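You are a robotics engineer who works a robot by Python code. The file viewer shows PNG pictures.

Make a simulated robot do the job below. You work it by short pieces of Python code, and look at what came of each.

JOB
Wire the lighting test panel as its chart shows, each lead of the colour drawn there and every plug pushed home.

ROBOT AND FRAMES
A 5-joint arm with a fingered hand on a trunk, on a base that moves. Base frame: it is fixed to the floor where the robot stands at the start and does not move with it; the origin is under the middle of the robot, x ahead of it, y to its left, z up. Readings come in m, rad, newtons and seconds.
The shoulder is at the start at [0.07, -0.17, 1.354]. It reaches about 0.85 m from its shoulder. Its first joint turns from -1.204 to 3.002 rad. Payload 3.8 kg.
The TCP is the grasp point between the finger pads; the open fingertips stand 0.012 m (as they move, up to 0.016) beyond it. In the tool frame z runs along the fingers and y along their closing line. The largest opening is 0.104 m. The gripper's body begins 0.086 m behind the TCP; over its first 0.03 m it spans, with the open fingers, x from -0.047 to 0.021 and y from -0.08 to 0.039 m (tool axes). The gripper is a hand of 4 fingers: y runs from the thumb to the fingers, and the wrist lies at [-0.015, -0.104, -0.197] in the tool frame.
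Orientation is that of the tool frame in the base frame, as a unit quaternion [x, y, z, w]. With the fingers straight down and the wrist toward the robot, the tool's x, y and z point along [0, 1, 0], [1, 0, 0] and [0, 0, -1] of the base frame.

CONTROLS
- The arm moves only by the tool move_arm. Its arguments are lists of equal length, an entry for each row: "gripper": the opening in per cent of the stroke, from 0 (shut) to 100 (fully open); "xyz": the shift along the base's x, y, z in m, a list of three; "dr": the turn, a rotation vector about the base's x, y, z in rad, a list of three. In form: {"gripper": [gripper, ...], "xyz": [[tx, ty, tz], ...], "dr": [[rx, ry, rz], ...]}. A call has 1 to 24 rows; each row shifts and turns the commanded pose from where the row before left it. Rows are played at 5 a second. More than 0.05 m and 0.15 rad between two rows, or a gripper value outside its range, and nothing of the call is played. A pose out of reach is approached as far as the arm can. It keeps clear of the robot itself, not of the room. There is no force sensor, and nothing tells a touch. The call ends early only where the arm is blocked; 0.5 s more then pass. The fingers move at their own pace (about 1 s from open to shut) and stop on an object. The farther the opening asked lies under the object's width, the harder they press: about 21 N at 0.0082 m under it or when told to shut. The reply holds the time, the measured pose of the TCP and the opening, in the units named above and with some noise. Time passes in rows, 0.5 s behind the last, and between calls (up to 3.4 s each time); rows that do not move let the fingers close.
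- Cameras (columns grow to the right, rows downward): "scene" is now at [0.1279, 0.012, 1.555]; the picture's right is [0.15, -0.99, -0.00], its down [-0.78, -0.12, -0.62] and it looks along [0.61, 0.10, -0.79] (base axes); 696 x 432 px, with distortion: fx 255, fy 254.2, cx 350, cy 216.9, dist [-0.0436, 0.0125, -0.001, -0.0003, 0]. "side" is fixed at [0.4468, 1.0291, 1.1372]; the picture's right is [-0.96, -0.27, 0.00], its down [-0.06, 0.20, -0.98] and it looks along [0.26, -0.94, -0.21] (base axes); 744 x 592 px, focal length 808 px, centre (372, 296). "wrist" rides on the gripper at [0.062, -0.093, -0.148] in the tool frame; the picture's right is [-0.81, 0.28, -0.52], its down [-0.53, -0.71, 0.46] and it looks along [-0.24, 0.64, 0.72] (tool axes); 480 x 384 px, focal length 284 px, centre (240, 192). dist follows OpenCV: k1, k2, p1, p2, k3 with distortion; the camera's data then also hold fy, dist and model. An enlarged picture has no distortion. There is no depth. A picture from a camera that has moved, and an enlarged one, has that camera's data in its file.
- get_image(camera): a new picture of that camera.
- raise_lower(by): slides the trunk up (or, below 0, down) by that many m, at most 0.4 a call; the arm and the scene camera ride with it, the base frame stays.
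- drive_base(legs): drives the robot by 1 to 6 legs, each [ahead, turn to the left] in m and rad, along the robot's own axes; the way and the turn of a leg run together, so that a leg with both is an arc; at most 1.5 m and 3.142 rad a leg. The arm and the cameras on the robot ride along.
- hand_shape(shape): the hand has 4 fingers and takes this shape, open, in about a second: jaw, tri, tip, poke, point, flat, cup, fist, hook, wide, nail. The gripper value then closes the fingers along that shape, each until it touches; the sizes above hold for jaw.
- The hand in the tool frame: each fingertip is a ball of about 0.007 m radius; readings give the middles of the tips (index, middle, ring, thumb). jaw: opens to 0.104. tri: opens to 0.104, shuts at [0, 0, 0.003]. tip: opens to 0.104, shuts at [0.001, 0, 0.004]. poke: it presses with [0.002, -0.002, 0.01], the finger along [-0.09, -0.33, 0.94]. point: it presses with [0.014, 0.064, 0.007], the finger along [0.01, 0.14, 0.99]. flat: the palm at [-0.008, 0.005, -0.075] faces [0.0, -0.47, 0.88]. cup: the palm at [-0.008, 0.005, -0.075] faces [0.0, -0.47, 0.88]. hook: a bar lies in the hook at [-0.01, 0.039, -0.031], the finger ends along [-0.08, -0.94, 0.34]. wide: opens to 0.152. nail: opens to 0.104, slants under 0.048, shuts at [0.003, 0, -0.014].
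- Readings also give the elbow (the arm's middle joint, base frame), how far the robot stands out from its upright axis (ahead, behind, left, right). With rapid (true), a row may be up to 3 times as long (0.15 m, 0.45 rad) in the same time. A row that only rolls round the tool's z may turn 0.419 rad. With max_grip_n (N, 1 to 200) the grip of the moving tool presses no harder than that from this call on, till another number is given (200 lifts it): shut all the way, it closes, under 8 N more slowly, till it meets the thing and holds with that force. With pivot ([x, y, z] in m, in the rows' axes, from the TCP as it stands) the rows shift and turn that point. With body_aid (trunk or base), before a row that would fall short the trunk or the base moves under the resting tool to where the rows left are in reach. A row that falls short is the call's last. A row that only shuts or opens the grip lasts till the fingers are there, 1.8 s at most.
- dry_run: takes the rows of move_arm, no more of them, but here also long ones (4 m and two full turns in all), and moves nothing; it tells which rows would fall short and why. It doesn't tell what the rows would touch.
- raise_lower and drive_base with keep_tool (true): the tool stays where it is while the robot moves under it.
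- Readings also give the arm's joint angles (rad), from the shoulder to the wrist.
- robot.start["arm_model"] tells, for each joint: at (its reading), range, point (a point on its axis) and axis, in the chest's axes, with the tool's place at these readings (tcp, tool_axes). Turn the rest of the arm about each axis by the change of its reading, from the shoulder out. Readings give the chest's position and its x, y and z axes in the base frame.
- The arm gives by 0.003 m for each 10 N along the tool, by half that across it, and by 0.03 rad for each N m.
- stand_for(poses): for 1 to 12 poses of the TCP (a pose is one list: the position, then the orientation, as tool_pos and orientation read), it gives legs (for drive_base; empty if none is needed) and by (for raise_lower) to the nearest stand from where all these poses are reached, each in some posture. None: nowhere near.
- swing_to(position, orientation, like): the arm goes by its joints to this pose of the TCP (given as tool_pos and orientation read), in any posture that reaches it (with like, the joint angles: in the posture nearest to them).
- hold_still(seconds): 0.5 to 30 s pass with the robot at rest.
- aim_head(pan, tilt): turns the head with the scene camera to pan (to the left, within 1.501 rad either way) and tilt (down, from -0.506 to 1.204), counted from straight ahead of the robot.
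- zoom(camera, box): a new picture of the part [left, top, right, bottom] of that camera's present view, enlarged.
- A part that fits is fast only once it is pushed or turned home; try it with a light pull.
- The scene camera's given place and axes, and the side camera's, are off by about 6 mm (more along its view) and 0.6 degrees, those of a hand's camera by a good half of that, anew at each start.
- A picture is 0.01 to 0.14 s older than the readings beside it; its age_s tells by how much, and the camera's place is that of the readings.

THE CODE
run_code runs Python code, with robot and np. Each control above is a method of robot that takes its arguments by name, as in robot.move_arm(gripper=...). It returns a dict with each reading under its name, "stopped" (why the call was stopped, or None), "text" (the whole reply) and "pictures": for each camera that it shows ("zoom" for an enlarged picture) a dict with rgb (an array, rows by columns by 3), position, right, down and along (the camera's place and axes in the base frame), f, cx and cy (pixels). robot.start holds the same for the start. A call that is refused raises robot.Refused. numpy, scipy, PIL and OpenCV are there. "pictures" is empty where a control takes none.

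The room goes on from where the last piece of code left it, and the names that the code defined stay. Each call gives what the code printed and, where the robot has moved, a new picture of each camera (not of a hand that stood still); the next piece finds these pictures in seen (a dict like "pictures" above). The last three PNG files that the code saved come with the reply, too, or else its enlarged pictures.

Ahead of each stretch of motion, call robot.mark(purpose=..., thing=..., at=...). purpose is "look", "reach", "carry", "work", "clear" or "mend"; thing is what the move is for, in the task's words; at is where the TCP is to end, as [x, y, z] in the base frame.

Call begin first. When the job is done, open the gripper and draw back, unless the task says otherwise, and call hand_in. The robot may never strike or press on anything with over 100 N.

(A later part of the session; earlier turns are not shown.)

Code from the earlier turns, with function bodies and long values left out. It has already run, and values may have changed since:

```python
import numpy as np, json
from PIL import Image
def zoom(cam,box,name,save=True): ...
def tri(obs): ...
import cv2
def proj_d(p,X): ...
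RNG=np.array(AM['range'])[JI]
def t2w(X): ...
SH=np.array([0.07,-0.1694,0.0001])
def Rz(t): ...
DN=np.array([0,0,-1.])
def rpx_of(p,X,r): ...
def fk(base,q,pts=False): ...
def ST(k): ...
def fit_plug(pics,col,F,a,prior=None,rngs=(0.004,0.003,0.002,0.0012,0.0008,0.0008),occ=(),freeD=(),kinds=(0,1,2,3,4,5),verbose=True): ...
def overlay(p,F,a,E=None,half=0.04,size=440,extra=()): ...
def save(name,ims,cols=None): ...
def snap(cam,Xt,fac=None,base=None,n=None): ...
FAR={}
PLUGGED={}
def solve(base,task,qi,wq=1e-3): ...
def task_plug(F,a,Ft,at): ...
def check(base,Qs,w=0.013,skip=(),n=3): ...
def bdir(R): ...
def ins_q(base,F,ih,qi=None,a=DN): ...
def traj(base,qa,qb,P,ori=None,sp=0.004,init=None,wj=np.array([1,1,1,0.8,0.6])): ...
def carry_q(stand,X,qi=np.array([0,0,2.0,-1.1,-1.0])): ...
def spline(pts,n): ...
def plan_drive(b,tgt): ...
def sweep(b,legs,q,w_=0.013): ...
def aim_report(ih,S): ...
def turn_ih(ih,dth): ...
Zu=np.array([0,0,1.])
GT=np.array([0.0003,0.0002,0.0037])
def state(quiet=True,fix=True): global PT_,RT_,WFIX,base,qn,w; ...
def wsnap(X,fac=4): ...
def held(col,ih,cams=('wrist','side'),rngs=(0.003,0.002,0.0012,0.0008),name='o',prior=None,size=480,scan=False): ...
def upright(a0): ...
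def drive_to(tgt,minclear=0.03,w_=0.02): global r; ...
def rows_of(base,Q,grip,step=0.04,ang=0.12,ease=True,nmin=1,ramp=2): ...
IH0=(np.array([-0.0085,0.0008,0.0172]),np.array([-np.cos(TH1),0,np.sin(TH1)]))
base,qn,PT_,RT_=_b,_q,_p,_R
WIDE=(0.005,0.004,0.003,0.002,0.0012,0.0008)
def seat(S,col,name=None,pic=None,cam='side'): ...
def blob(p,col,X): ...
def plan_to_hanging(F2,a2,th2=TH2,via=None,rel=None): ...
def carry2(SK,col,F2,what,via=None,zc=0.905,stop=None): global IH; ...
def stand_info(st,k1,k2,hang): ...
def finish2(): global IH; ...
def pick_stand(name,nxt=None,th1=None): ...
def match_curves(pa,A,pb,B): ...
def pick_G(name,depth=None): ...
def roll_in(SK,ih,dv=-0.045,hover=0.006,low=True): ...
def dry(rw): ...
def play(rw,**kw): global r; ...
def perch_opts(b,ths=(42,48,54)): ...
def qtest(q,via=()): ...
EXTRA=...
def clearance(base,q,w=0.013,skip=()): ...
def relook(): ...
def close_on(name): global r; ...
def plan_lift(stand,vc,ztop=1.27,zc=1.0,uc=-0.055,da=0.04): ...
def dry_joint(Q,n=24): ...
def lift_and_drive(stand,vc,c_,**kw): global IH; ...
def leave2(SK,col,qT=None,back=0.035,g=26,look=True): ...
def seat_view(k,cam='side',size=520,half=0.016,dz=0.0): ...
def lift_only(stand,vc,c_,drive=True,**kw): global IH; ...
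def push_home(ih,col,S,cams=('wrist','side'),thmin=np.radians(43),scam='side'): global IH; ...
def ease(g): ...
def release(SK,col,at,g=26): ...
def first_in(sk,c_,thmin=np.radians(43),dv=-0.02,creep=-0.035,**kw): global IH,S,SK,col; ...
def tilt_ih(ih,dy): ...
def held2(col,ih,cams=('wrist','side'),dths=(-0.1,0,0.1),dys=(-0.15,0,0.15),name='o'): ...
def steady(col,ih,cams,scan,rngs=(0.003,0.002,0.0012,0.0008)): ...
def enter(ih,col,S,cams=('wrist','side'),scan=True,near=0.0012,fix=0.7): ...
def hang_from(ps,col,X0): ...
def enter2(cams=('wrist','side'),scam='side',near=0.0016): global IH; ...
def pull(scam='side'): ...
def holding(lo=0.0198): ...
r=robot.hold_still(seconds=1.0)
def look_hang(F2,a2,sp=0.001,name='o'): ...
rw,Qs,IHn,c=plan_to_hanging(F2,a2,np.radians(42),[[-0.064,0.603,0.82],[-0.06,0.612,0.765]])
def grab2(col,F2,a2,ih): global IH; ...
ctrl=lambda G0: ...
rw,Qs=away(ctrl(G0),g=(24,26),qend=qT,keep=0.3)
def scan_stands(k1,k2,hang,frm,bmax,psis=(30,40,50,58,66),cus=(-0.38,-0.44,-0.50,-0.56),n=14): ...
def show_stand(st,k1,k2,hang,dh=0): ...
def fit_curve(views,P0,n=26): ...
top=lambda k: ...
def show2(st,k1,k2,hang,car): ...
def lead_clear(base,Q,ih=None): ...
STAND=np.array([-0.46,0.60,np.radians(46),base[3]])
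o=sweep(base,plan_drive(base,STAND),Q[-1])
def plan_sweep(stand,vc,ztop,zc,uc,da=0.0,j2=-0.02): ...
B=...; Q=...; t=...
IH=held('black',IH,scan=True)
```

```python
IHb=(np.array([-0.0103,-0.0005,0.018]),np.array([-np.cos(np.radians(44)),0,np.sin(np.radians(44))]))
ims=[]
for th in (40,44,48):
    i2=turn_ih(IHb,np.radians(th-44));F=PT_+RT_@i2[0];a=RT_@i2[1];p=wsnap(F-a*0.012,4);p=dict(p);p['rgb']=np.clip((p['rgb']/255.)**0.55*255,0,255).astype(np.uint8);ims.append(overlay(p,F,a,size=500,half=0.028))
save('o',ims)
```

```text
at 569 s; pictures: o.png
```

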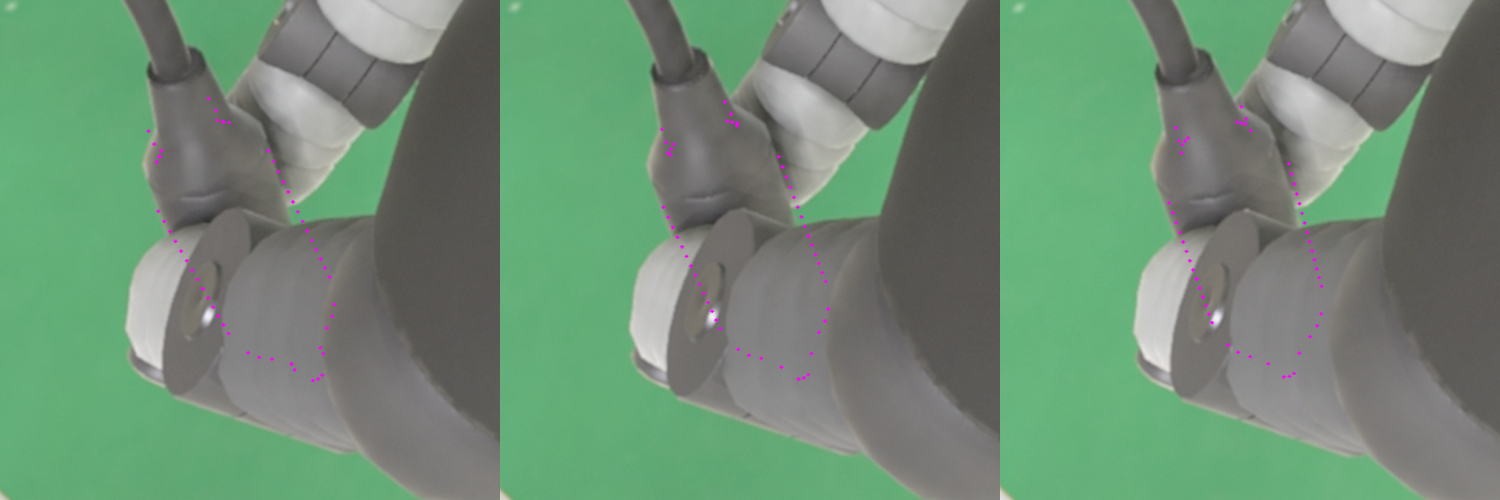

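```python
def roll_front(SK,ih,dv=-0.008,hover=0.007,lift=0.0):
    S=ST(SK);qh=ins_q(base,S+Zu*(0.013+hover),ih);G0=PT_+RT_@GT;ph_,Rh=fk(base,qh);pe=ph_+Rh@GT;du=pe[0]-G0[0];dz=G0[2]-pe[2]
    P=spline([G0,[G0[0]+0.15*du,0.5*(G0[1]+pe[1]+dv),G0[2]-0.22*dz+lift],[G0[0]+0.4*du,pe[1]+dv,G0[2]-0.5*dz+lift],[G0[0]+0.75*du,pe[1]+dv*0.4,pe[2]+0.17*dz],pe],14)
    Q=traj(base,qn,qh,P,lambda f,R:(R@ih[1]-DN)*max(0,f-0.3)*10,sp=0.004)
    rw,Qs=rows_of(base,Q,0,step=0.03,ang=0.145);c=check(base,Qs,skip=(SK,),n=4);print('  roll in',len(Qs)-1,c);return rw,Qs,c
SK='EARTH';S=ST(SK);col='black';state();IH=turn_ih(IHb,np.radians(2));i2=turn_ih(IH,-0.05)
rw,Qs,c=roll_front(SK,i2);assert c[0][0]>0.006
play(rw);state(False);holding()
IH=held2(col,i2,dths=(-0.07,0,0.05),dys=(0,0.08),name='o1');aim_report(IH,S);IH=steady(col,IH,('wrist','side'),False);aim_report(IH,S)
```

```text
roll in 18 [(0.0008, 'rarch', 'palm', 18), (0.0094, 'yloop', 'ring', 18), (0.0313, 'battery', 'ring', 18), (0.0387, '12-', 'ring', 18)]
Traceback (most recent call last):
  File "code162", line 7, in <module>
    rw,Qs,c=roll_front(SK,i2);assert c[0][0]>0.006
                                     ^^^^^^^^^^^^^
AssertionError
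at 569 s; pictures: none, as the robot has not moved
```

```python
hard=lambda Qs,w=0.013,skip=():check(base,Qs,w,skip=tuple(skip)+tuple(EXTRA))[0][0]
assert hard(Qs,skip=(SK,))>0.008
play(rw);state(False);holding()
IH=held2(col,i2,dths=(-0.07,0,0.05),dys=(0,0.08),name='o1');aim_report(IH,S);IH=steady(col,IH,('wrist','side'),False);aim_report(IH,S)
```

```text
wrist fix mm [ 0.1  1.2 -0.1] [] rms None
t 572.8 base [-0.4582  0.6015  0.801   1.3542] q [-0.368  0.398  1.944 -0.604  1.508] pinch [0.0385 0.7527 0.8918] w 0.0042 tips [0.001, 0.0106, 0.0053] [-0.0006, -0.0117, 0.0027]
  n [20, 45] in hand: F [-0.0114 -0.0009  0.0178] a [-0.7574 -0.0551  0.6507] theta 40.7 depth mm 17.8 off mm [1.9 0.6 2.2]
tip - socket mm [-1.15 -1.69  6.28] tilt deg [-3.5 -2.1]
  n [17, 43] in hand: F [-0.0114 -0.001   0.0178] a [-0.7588 -0.0559  0.6489] theta 40.5 depth mm 17.8 off mm [1.9 0.5 2.2]
  n [17, 44] in hand: F [-0.0114 -0.0011  0.0177] a [-0.7583 -0.0628  0.6489] theta 40.6 depth mm 17.7 off mm [1.9 0.5 2.2]
tip - socket mm [-1.45 -1.68  6.37] tilt deg [-3.9 -2.2]
at 577 s; pictures: scene, wrist, side, o1.png, o.png
```

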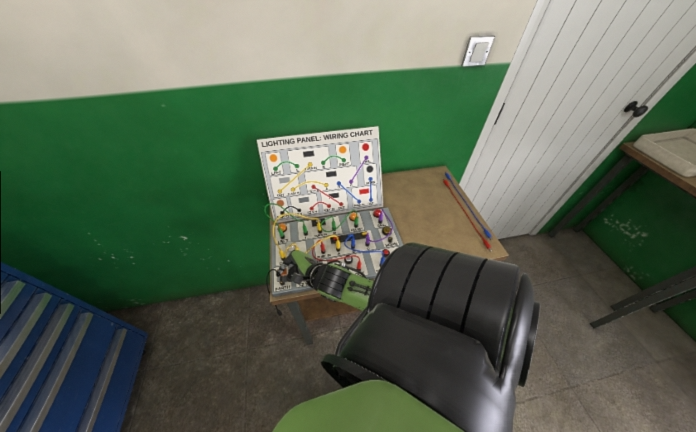

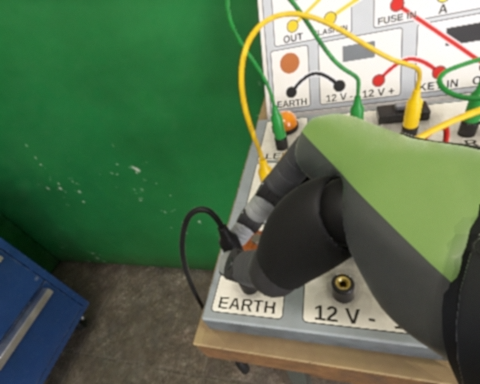

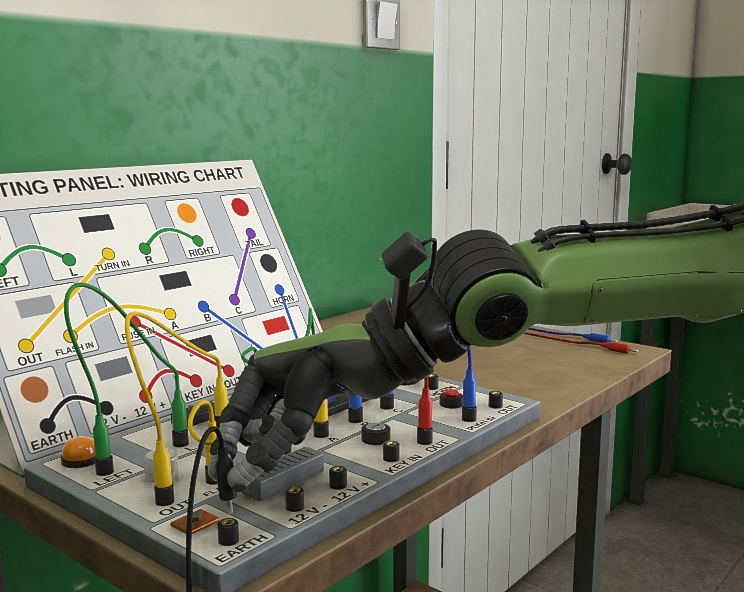

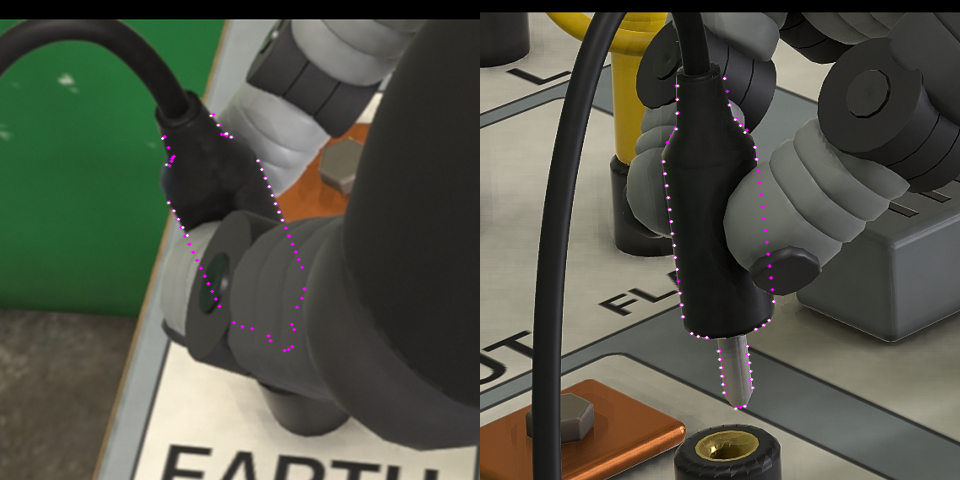

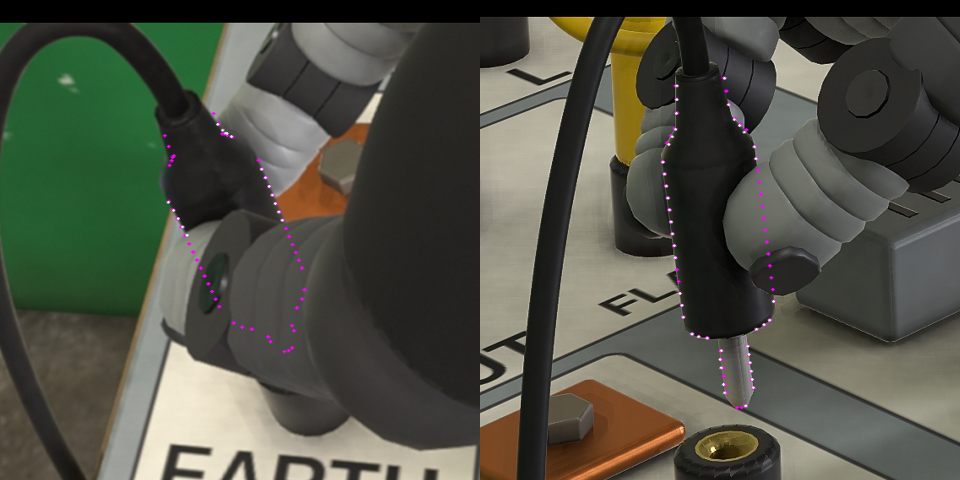

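```python
state();IH,ok=enter(IH,col,S,scan=False)
if ok: ok=push_home(IH,col,S);print('home',ok)
```

```text
n [19, 46] in hand: F [-0.0116 -0.001   0.0178] a [-0.7626 -0.049   0.645 ] theta 40.2 depth mm 17.9 off mm [1.8 0.5 2.2]
  n [22, 45] in hand: F [-0.0115 -0.0011  0.0178] a [-0.7606 -0.0568  0.6467] theta 40.4 depth mm 17.8 off mm [1.9 0.4 2.2]
tip - socket mm [-1.3  -1.77  6.33] tilt deg [-3.6 -2.4]
  clear [(0.0011, 'rarch', 'palm', 0), (0.0074, 'yloop', 'ring', 0)]
  t 577.4 off plan mm [ 0.24  1.3  -0.99] mrad [-2.6 -1.7  1. ] tips [0.001, 0.0106, 0.0053] [-0.0006, -0.0117, 0.0027]
  n [19, 45] in hand: F [-0.0107 -0.0015  0.0169] a [-0.7597 -0.0537  0.648 ] theta 40.5 depth mm 16.7 off mm [ 1.8 -0.   2.1]
  n [23, 44] in hand: F [-0.0108 -0.0014  0.0169] a [-0.7613 -0.0511  0.6463] theta 40.3 depth mm 16.7 off mm [ 1.8 -0.   2.1]
tip - socket mm [0.03 1.02 2.61] tilt deg [-0.7 -0.9]
  clear [(0.0025, 'rarch', 'palm', 0), (0.0056, 'yloop', 'mid', 3)]
  t 578.9 off plan mm [-1.25 -0.15  1.97] mrad [2.2 0.5 0.2] tips [0.001, 0.0106, 0.0053] [-0.0006, -0.0117, 0.0027]
  n [22, 48] in hand: F [-0.0111 -0.0004  0.0174] a [-0.7649 -0.0265  0.6436] theta 40.1 depth mm 17.3 off mm [1.9 0.6 2.3]
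tip - socket mm [ 0.11 -0.05 -3.08] tilt deg [ 0.7 -1.1]
entered
  clear [(0.0061, 'yloop', 'mid', 3), (0.0072, 'rarch', 'palm', 0)]
  t 580.2 off plan mm [1.19 0.97 3.71] mrad [ 11.7 -10.2   4.7] tips [0.0009, 0.0091, 0.005] [0.001, -0.0117, 0.0022]
  n [23, 38] in hand: F [-0.0088 -0.0004  0.0166] a [-0.7297 -0.0591  0.6812] theta 43.0 depth mm 15.9 off mm [1.9 1.8 2.2]
tip - socket mm [ 0.06 -0.06 -9.23] tilt deg [-1.3  0.8]
  clear [(0.0057, 'yloop', 'mid', 0), (0.0066, 'battery', 'ring', 3)]
  t 581.3 off plan mm [ 0.15 -0.03  2.51] mrad [ 2.5 -0.8 -0.2] tips [0.0014, 0.0098, 0.0053] [0.001, -0.0117, 0.0022]
  spring mm [-0.3 -1.5 -6.5]
  seat gap mm -1.83 tilt [-3.7  3.3] n 26 rim 2
  clear [(0.006, 'yloop', 'mid', 0), (0.0061, 'rarch', 'palm', 2)]
  t 582.4 off plan mm [-1.32 -0.2  -8.27] mrad [-15.7  14.3  -6.9] tips [0.0018, 0.0096, 0.0051] [0.0001, -0.0109, 0.0016]
  spring mm [ 0.7 -1.   1.8]
  seat gap mm -1.26 tilt [-0.7  2.3] n 26 rim 2
home True
at 582 s; pictures: scene, wrist, side, o.png, o1.png
```

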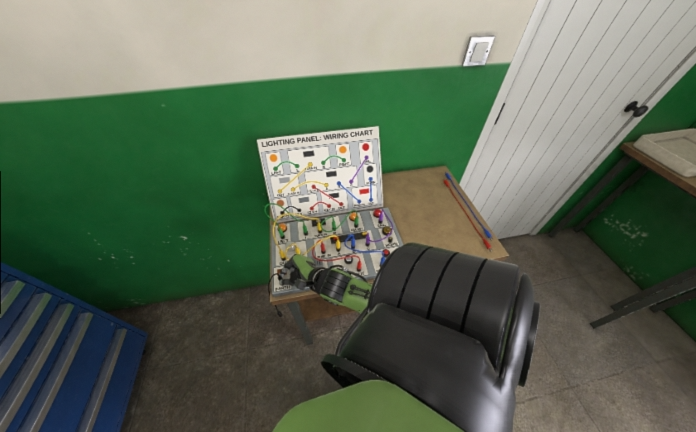

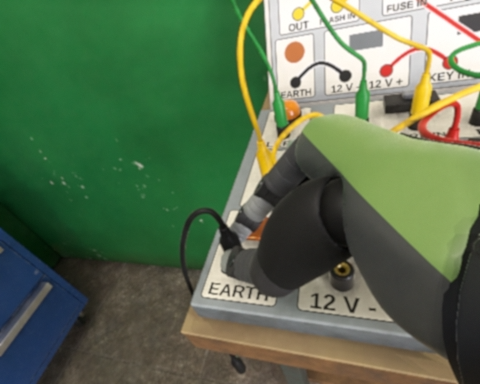

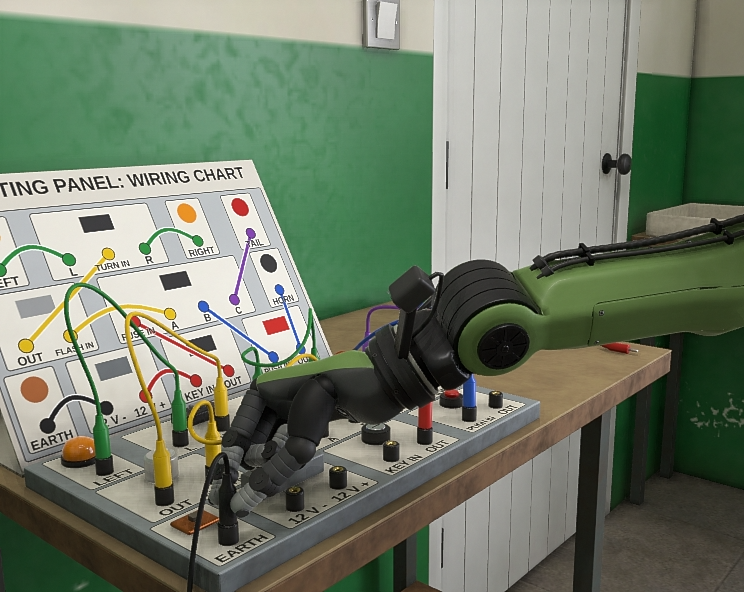

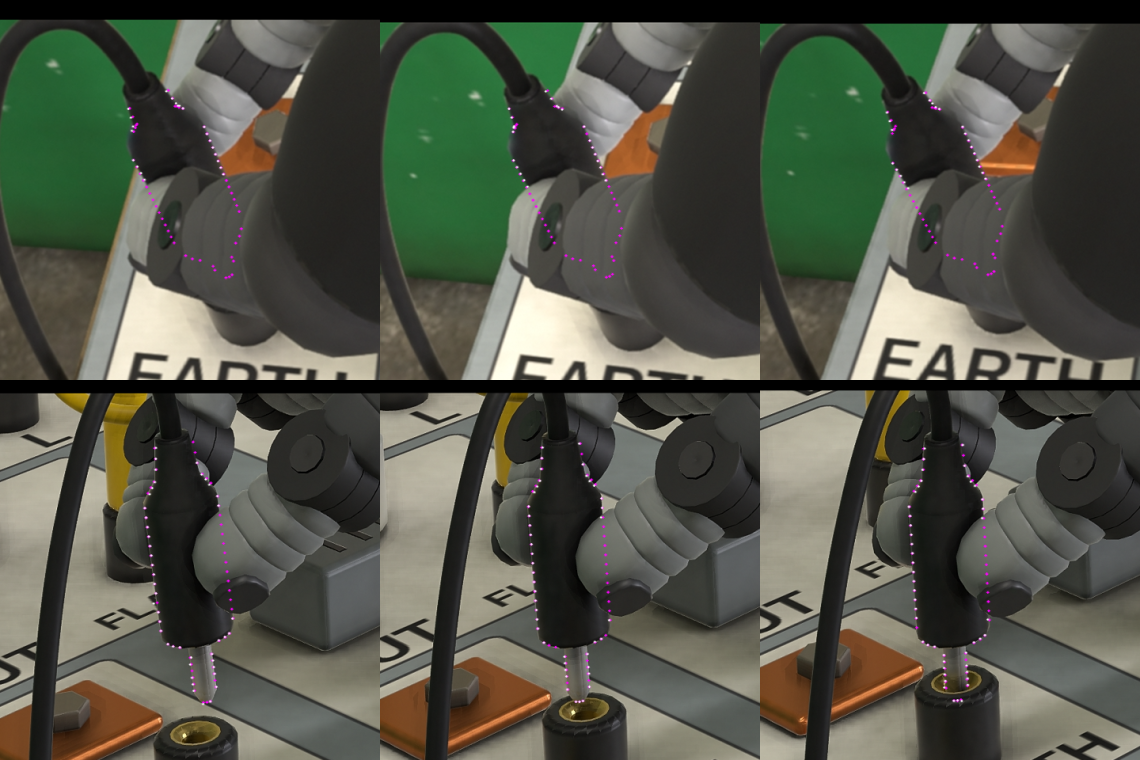

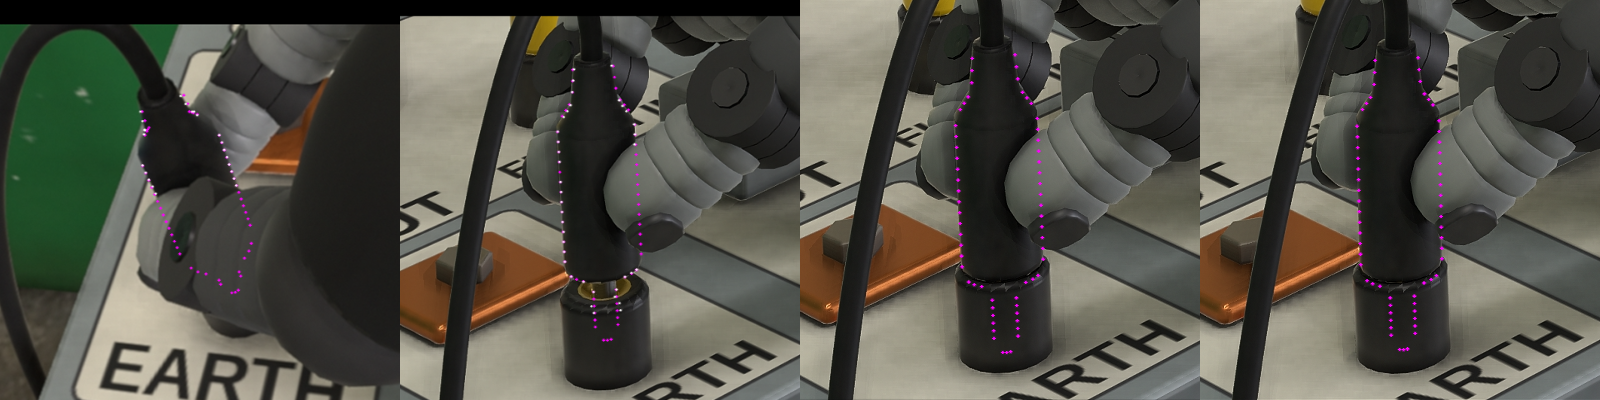

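```python
_seat0=seat
def seat(S,col,name=None,pic=None,cam='side'):
    p=pic or (wsnap(S+Zu*0.015) if cam=='wrist' else snap(cam,S+Zu*0.015))
    pr=lambda F,a:np.concatenate([((F+a*0.008-S)[:2])/0.00003,a[:2]/0.02])
    F,a,E=fit_plug([p],col,S+Zu*0.0005,DN,prior=pr,rngs=(0.003,0.002,0.0012,0.0008,0.0008) if col!='black' else (0.0015,0.001,0.0008,0.0008),kinds=(0,1,2,4) if col!='black' else (0,1,2),verbose=False);seat.gap=F[2]-S[2]
    print('  seat gap mm',round((F[2]-S[2])*1e3,2),'tilt',np.degrees(a[:2]).round(1),'n',len(E[0]),'rim',sum(e[4]==4 for e in E[0]));return overlay(p,F,a,None,size=400,half=0.032)
im=seat(S,col)
p=snap('side',S+Zu*0.004,fac=6);uv=proj_d(p,S);h=int(0.016*rpx_of(p,S,1));x,y=int(uv[0]),int(uv[1]);c_=p['rgb'][y-h:y+h,x-h:x+h];c_=cv2.resize(np.clip((c_/255.)**0.45*300-40,0,255).astype(np.uint8),(520,520),interpolation=cv2.INTER_CUBIC)
save('o',[cv2.resize(im,(520,520)),c_,seat_view('EARTH',size=520,half=0.016)])
```

```text
seat gap mm -0.58 tilt [0.6 1.3] n 26 rim 0
at 582 s; pictures: o.png
```

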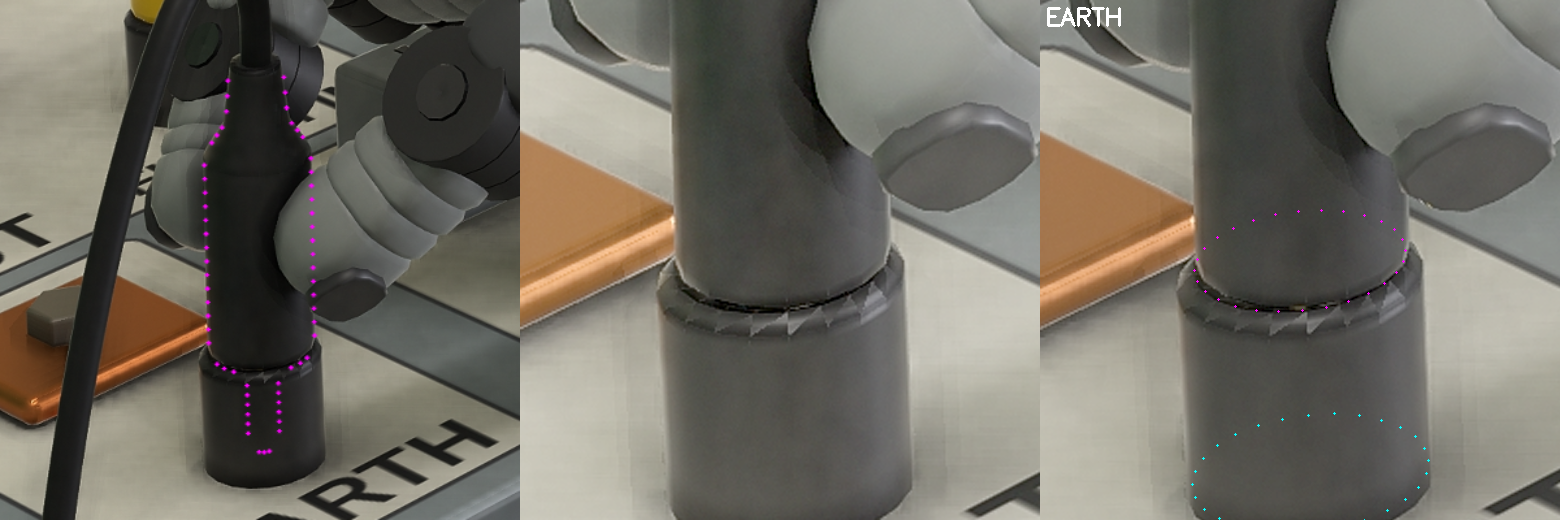

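```python
PLUGGED['EARTH']='black'
X0=np.array([0.025,0.81,0.645]);pw_=wsnap(X0,5);ps_=snap('scene',X0)
g=lambda p:np.clip((p['rgb']/255.)**0.6*330-30,0,255).astype(np.uint8)
Image.fromarray(g(pw_)).save('a1.png');Image.fromarray(g(ps_)).save('a2.png');print(proj_d(pw_,X0),proj_d(ps_,X0))
zoom('side',[130,440,330,592],'a3')
```

```text
[237.937  283.8186] [351.5834 214.0455]
at 582 s; pictures: a1.png, a2.png, a3.png
```

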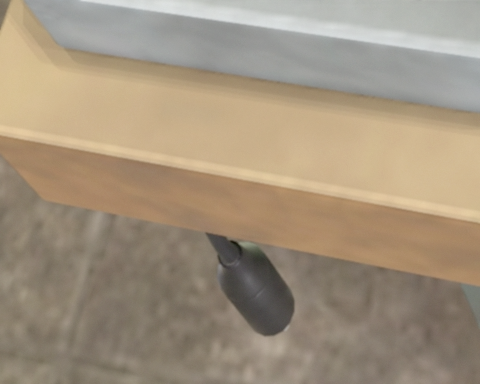

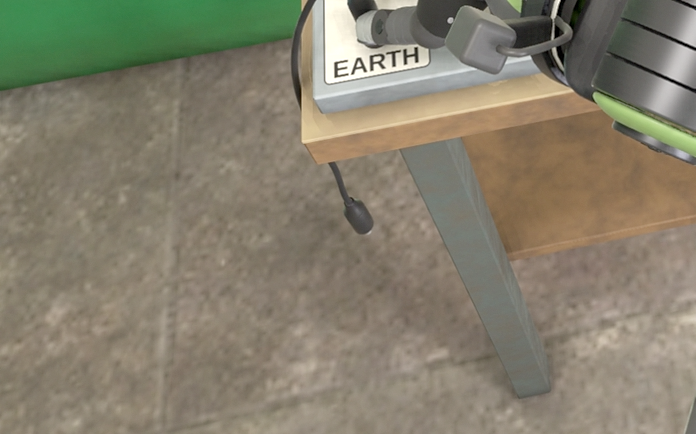

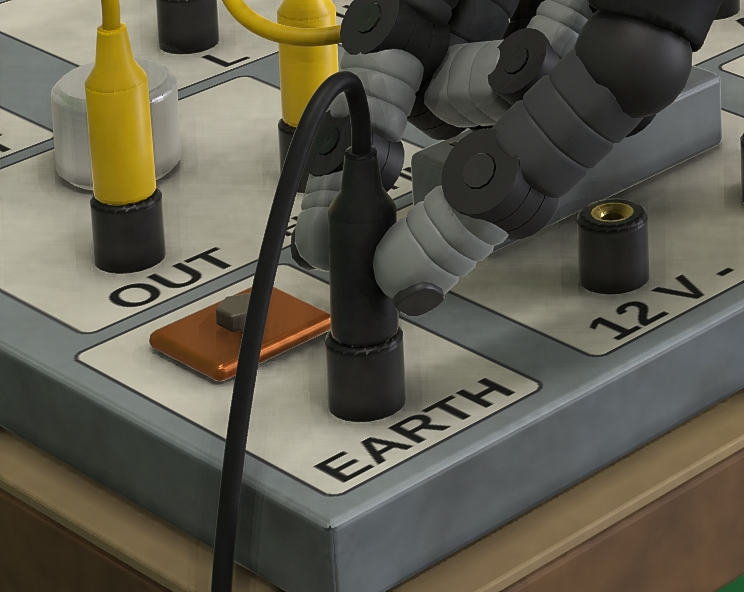

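```python
Xk,e=tri([(pw_,257,289),(ps_,359,216)]);print(Xk,e)
F_,a_,E=fit_plug([pw_,ps_],'black',Xk+DN*0.014,DN,rngs=WIDE,prior=lambda F,a:(a-DN)/0.03);HK=(F_,a_);save('o',[overlay(p,F_,a_,e,size=420) for p,e in zip((pw_,ps_),E)])
EXTRA['kcord']=([[0.038,0.756,0.895],[0.036,0.77,0.915],[0.033,0.795,0.90],[F_[0],F_[1],0.84],[F_[0],F_[1],F_[2]+0.06]],0.003)
G0=PT_+RT_@GT;bh=np.array([RT_[0,2],RT_[1,2],0]);bh/=np.linalg.norm(bh)
via=[G0-bh*0.026+Zu*0.016+[-0.004,0,0],[-0.015,0.715,0.915],[-0.065,0.75,0.86],[-0.06,0.79,0.745]]
rw,Qs,IHn,c=plan_to_hanging(*HK,np.radians(42),via);print(Qs.min(0).round(2),Qs.max(0).round(2),dry(rw));print(check(base,Qs[1:],0.03,n=7))
```

```text
[0.0267 0.8076 0.6359] [np.float64(0.00025809537026661995), np.float64(0.00025809537026639606)]
fit F [0.0268 0.8076 0.6208] a [-0.0046 -0.0213 -0.9998] n [34, 37] inl [34, 37] sd mm [0.13 0.13 0.57] deg [0.2 0.6] {}
grasp q [ 0.19  0.01  0.49  0.31 -1.07] y [-0.    1.   -0.02] [(0.0049, 'kcord', 'ring'), (0.0258, 'leg', 'thumb')]
20 [(-0.0126, 'rarch', 'palm', 0), (0.0198, 'table', 'ring', 11), (0.0219, 'EARTH', 'index', 0)]
[-0.62 -0.01  0.86 -0.51 -1.1 ] [-0.01  0.58  2.07  0.14  1.58] None
[(-0.0126, 'rarch', 'palm', 1), (0.0067, 'yloop', 'mid', 0), (0.0112, 'EARTH', 'index', 0), (0.0191, 'battery', 'ring', 0), (0.0198, 'table', 'ring', 12), (0.0258, 'kcord', 'index', 1), (0.039, 'panel', 'ring', 10)]
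at 582 s; pictures: scene, wrist, side, o.png
```

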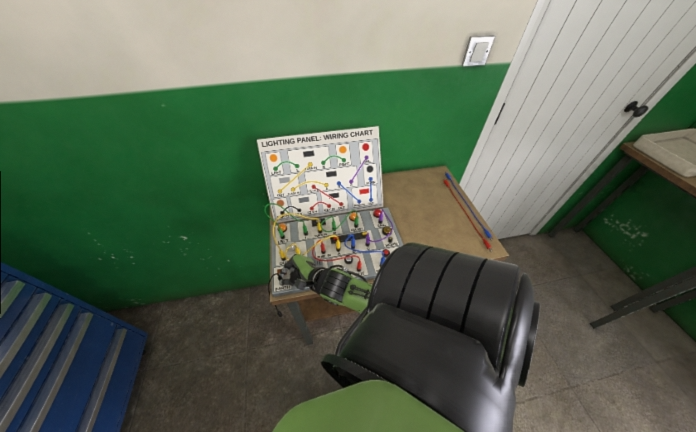

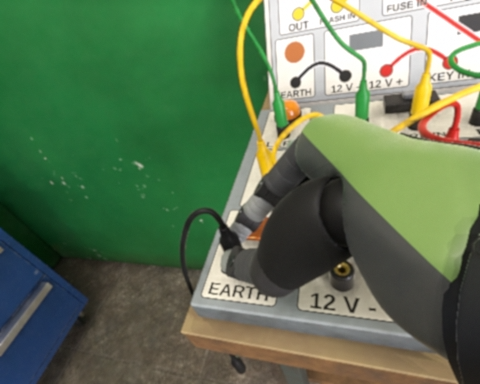

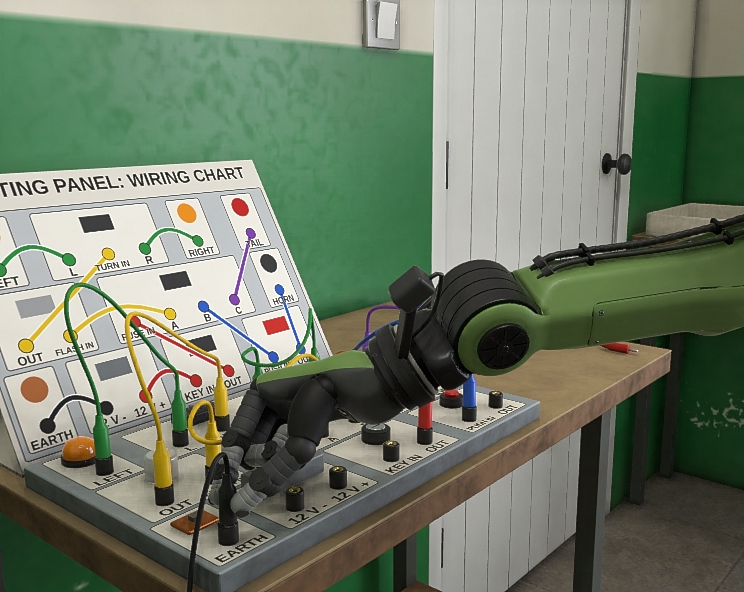

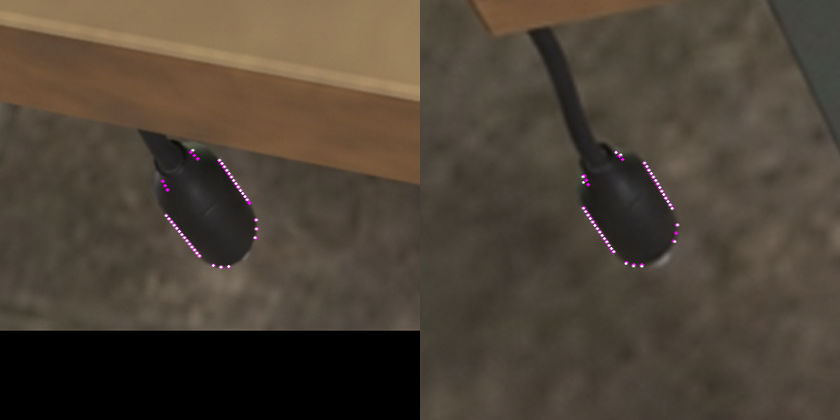

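```python
F2,a2=HK;col='black'
release('EARTH','black',F2);G0=PT_+RT_@GT
via=[G0-bh*0.02+Zu*0.008+[-0.005,0,0],[-0.012,0.724,0.898],[-0.068,0.755,0.855],[-0.066,0.79,0.745]]
rw,Qs,IHn,c=plan_to_hanging(F2,a2,np.radians(42),via);print(check(base,Qs[1:],0.03,n=6));assert hard(Qs[2:],0.03)>0.008
robot.mark(purpose='reach',thing='black lead, second plug',at=t2w(F2-a2*0.0165).round(3).tolist());play(rw);state(False)
ims=[seat(ST('EARTH'),'black')]
ps=[wsnap(F2-a2*0.01,3),snap('scene',F2-a2*0.01),pw_,ps_]
F_,a_,E=fit_plug([ps[0],pw_,ps_],col,F2,a2,rngs=WIDE,occ=());print(((F_-F2)*1e3).round(1))
save('o',ims+[overlay(p,F_,a_,e,size=400) for p,e in zip([ps[0],pw_,ps_],E)]+[overlay(ps[1],F_,a_,size=400)],3)
```

```text
grasp q [ 0.19  0.01  0.48  0.32 -1.07] y [-0.    1.   -0.02] [(0.0049, 'kcord', 'ring'), (0.0258, 'leg', 'thumb')]
19 [(-0.0026, 'rarch', 'palm', 0), (0.0174, 'EARTH', 'index', 0), (0.0217, 'kcord', 'index', 0)]
[(-0.0026, 'rarch', 'palm', 1), (0.0089, 'EARTH', 'index', 0), (0.0099, 'yloop', 'mid', 0), (0.0161, 'battery', 'ring', 0), (0.0217, 'kcord', 'index', 1), (0.0235, 'table', 'ring', 11)]
t 588.9 base [-0.4584  0.6031  0.8013  1.3538] q [-0.01  -0.009  0.853  0.145 -1.101] pinch [-0.0039  0.8001  0.6545] w 0.0334 tips [-0.0001, 0.0244, 0.0033] [0.0, -0.0248, 0.0033]
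  seat gap mm -0.92 tilt [-0.2  0.5] n 40 rim 0
fit F [0.0274 0.8085 0.6213] a [-0.0311 -0.0526 -0.9981] n [50, 32, 23] inl [49, 30, 3] sd mm [0.1  0.07 0.07] deg [0.2 0.4] {}
[0.6 0.9 0.5]
at 589 s; pictures: scene, wrist, side, o.png
```

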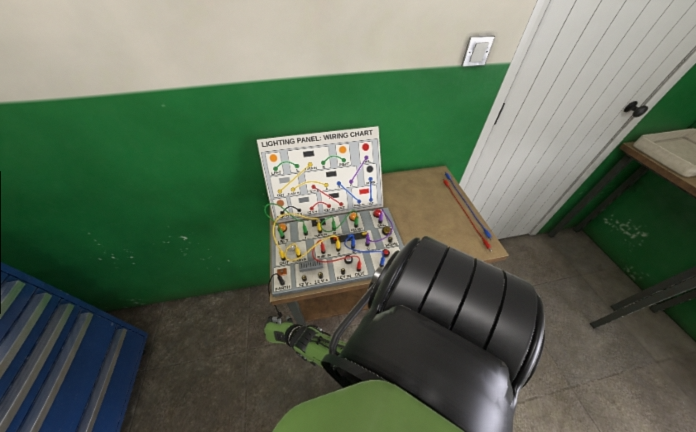

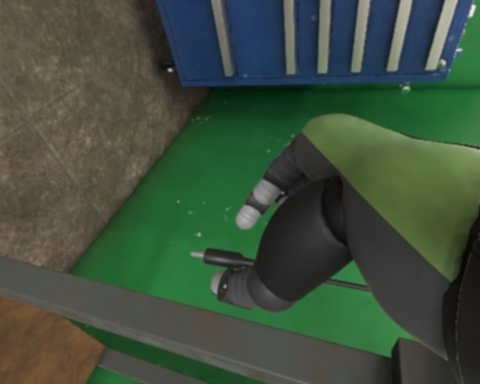

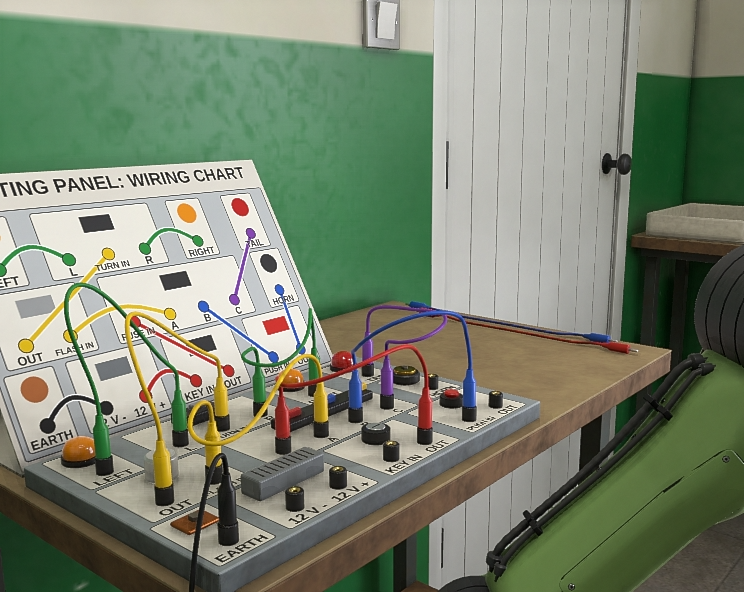

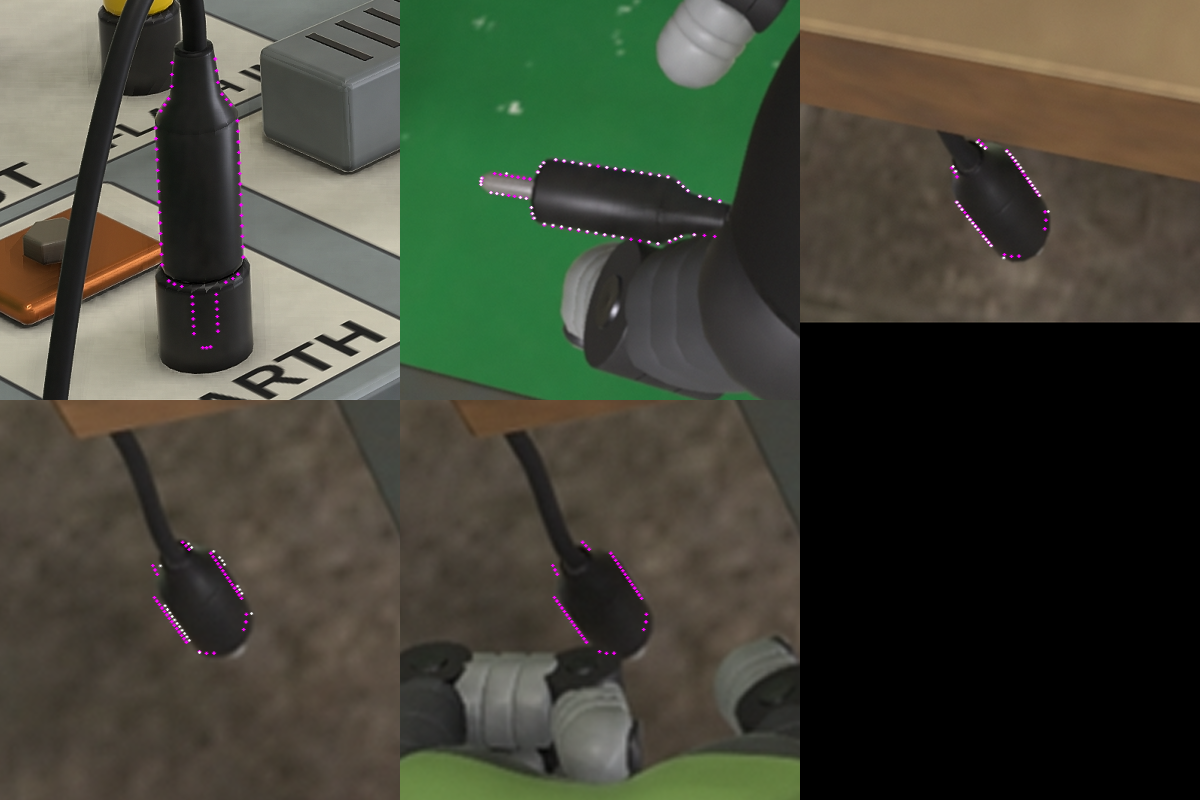

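```python
EXTRA.pop('kcord');Fm=0.5*(F_+F2);am=(a_+a2)/np.linalg.norm(a_+a2)
out=lambda ih,d:(ih[0]+np.array([-ih[1][2],0,ih[1][0]])*d,ih[1])
F2,a2=grab2(col,Fm,am,out(IHn,0.001))
def carry_pts(SK,pts,what,dry_only=False):
    S=ST(SK);F1=PT_+RT_@IH[0];a0=RT_@IH[1];P=spline([F1,*pts,S+Zu*0.0185],32);Q=[qn]
    for i,X in enumerate(P[1:]):
        f=min(1,(i+1)/12);a=a0*(1-f)+DN*f;Q.append(solve(base,task_plug(X,a/np.linalg.norm(a),*IH),Q[-1]))
    Q=np.array(Q);rw,Qs=rows_of(base,Q,0,step=0.03,ang=0.11);c=check(base,Qs[1:],skip=(SK,),n=4);print('  carry',len(Qs)-1,c,'b',round(bdir(fk(base,Q[-1])[1])),Q.min(0).round(2),Q.max(0).round(2))
    assert hard(Qs[1:],skip=(SK,))>0.005 and np.linalg.norm(fk(base,Q[-1])[1]@IH[1]-DN)<0.01
    if dry_only: print(dry(rw));return
    robot.mark(purpose='carry',thing=what,at=t2w(S+[0,0,0.02]).round(3).tolist());play(rw);state(False);holding()
SK='12-';S=ST(SK);ptsK=[[-0.018,0.806,0.665],[-0.044,0.795,0.75],[-0.044,0.765,0.84],[-0.018,0.722,0.888],S+[-0.012,0.005,0.038]]
carry_pts(SK,ptsK,'',dry_only=True)
```

```text
[(0.0261, 'leg', 'thumb', 6), (0.0338, 'table', 'wrist', 6), (0.0624, 'panel', 'wrist', 6)]
  err mm [ 1.5 -0.3  0.1]
in hand: F [0.012  0.0018 0.014 ] a [ 0.7607 -0.0096  0.6491] theta 40.5 depth mm 16.1 off mm [-0.   1.8  0.1]
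  left to go mm [-1.2  1.6  0.8]
in hand: F [ 0.0117 -0.0049  0.0113] a [ 0.7214 -0.2424  0.6488] theta 42.0 depth mm 15.0 off mm [ 1.   0.5 -0.9]
  gap 0.0225 0.0101
  carry 16 [(0.0247, 'battery', 'thumb', 15), (0.0257, 'rarch', 'thumb', 14), (0.0305, 'EARTH', 'index', 15), (0.0309, 'table', 'index', 6)] b 13 [-0.57 -0.06  0.52 -0.35 -1.08] [ 0.18  0.52  2.11  0.27 -0.41]
would fall short: row 7, 8, 9, 10, 11, 12, 13 (row 7: the arm would meet the robot's body; short by 0.011 m and 0.017 rad; another posture of the arm reaches the last pose; with body_aid the robot looks for a place from which the rows are in reach)
fingertips at the last pose, as now bent (base frame): [[0.665, 0.484, 0.888], [0.626, 0.477, 0.929], [0.627, 0.469, 0.945], [0.659, 0.465, 0.888]]
at 592 s; pictures: scene, wrist, side, o1.png
```

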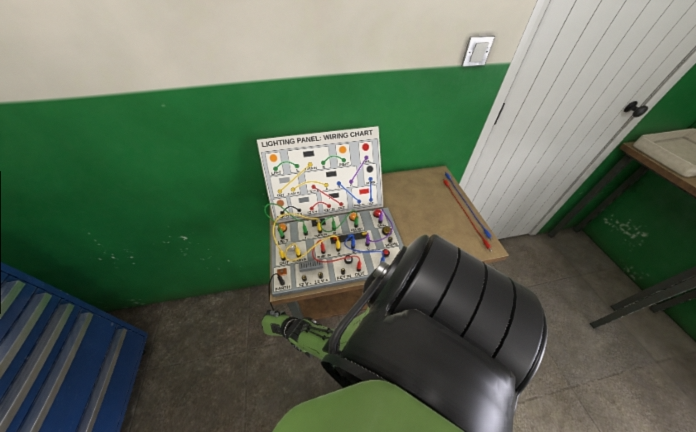

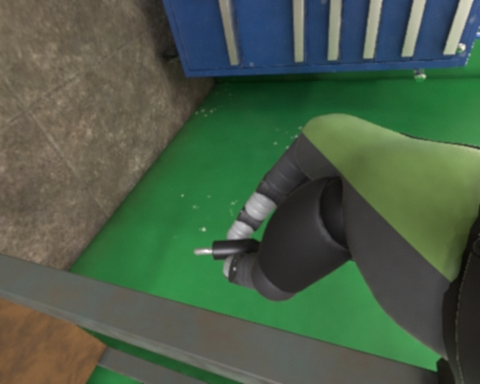

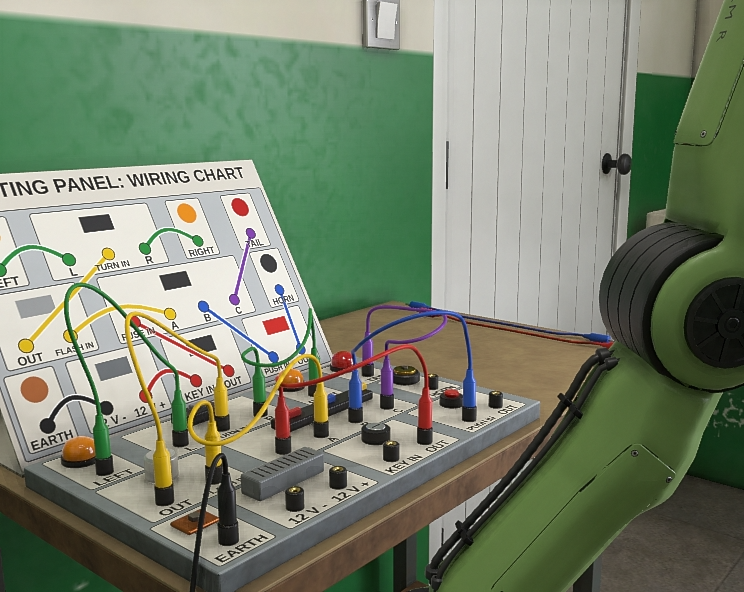

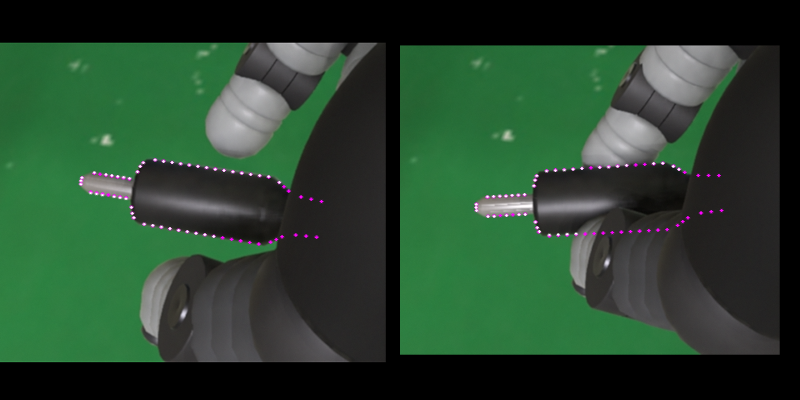

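```python
for ptsK in ([[-0.012,0.80,0.66],[-0.032,0.775,0.74],[-0.032,0.738,0.83],[-0.014,0.71,0.888],S+[-0.011,0.004,0.038]],[[-0.01,0.795,0.655],[-0.03,0.76,0.735],[-0.03,0.72,0.83],[-0.013,0.70,0.888],S+[-0.011,0.002,0.038]]):
    carry_pts(SK,ptsK,'',dry_only=True)
```

```text
carry 15 [(0.0175, 'table', 'index', 7), (0.0247, 'battery', 'thumb', 14), (0.025, 'rarch', 'thumb', 13), (0.0301, 'panel', 'index', 8)] b 13 [-0.59 -0.02  0.52 -0.31 -1.08] [ 0.18  0.53  2.11  0.27 -0.41]
None
  carry 15 [(0.0155, 'table', 'index', 7), (0.0246, 'rarch', 'thumb', 13), (0.0247, 'battery', 'thumb', 14), (0.0284, 'panel', 'index', 8)] b 13 [-0.62 -0.01  0.52 -0.28 -1.08] [ 0.18  0.54  2.1   0.27 -0.41]
None
at 592 s; pictures: scene, wrist, side
```

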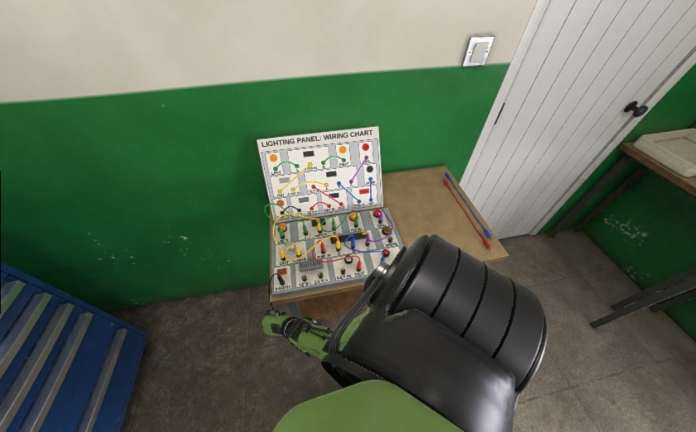

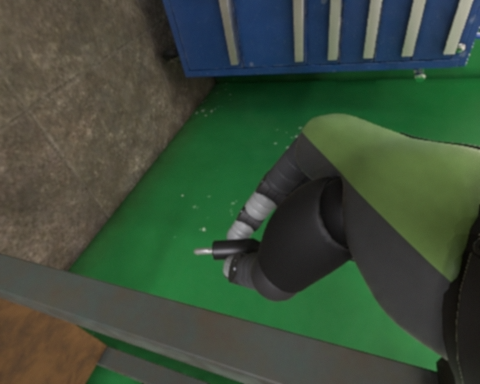

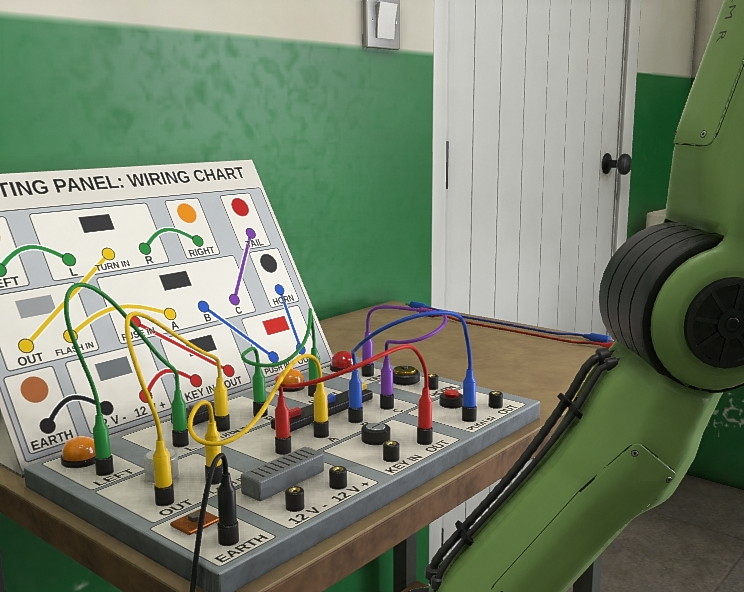

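```python
ptsK=[[-0.012,0.80,0.66],[-0.032,0.775,0.74],[-0.032,0.738,0.83],[-0.014,0.71,0.888],S+[-0.011,0.004,0.038]]
carry_pts(SK,ptsK,'black lead, second plug to 12 V -');IH=held2(col,IH,dths=(0,),dys=(-0.1,0,0.12));aim_report(IH,S)
```

```text
carry 15 [(0.0175, 'table', 'index', 7), (0.0247, 'battery', 'thumb', 14), (0.025, 'rarch', 'thumb', 13), (0.0301, 'panel', 'index', 8)] b 13 [-0.59 -0.02  0.52 -0.31 -1.08] [ 0.18  0.53  2.11  0.27 -0.41]
  wrist fix mm [1.2 0.9 0.4] ['12-', '12+'] rms 0.12
t 595.4 base [-0.4572  0.6032  0.8015  1.3545] q [-0.54   0.508  1.961 -0.217 -0.419] pinch [0.0401 0.6898 0.8876] w 0.0057 tips [0.0031, 0.0063, 0.0035] [-0.0055, -0.0133, 0.0021]
  n [39, 27] in hand: F [ 0.0106 -0.0072  0.0118] a [ 0.6797 -0.3252  0.6575] theta 44.0 depth mm 15.1 off mm [ 1.5  1.2 -0.9]
tip - socket mm [ 1.67 -4.54  5.9 ] tilt deg [ 1.7 -5. ]
at 596 s; pictures: scene, wrist, side, o.png
```

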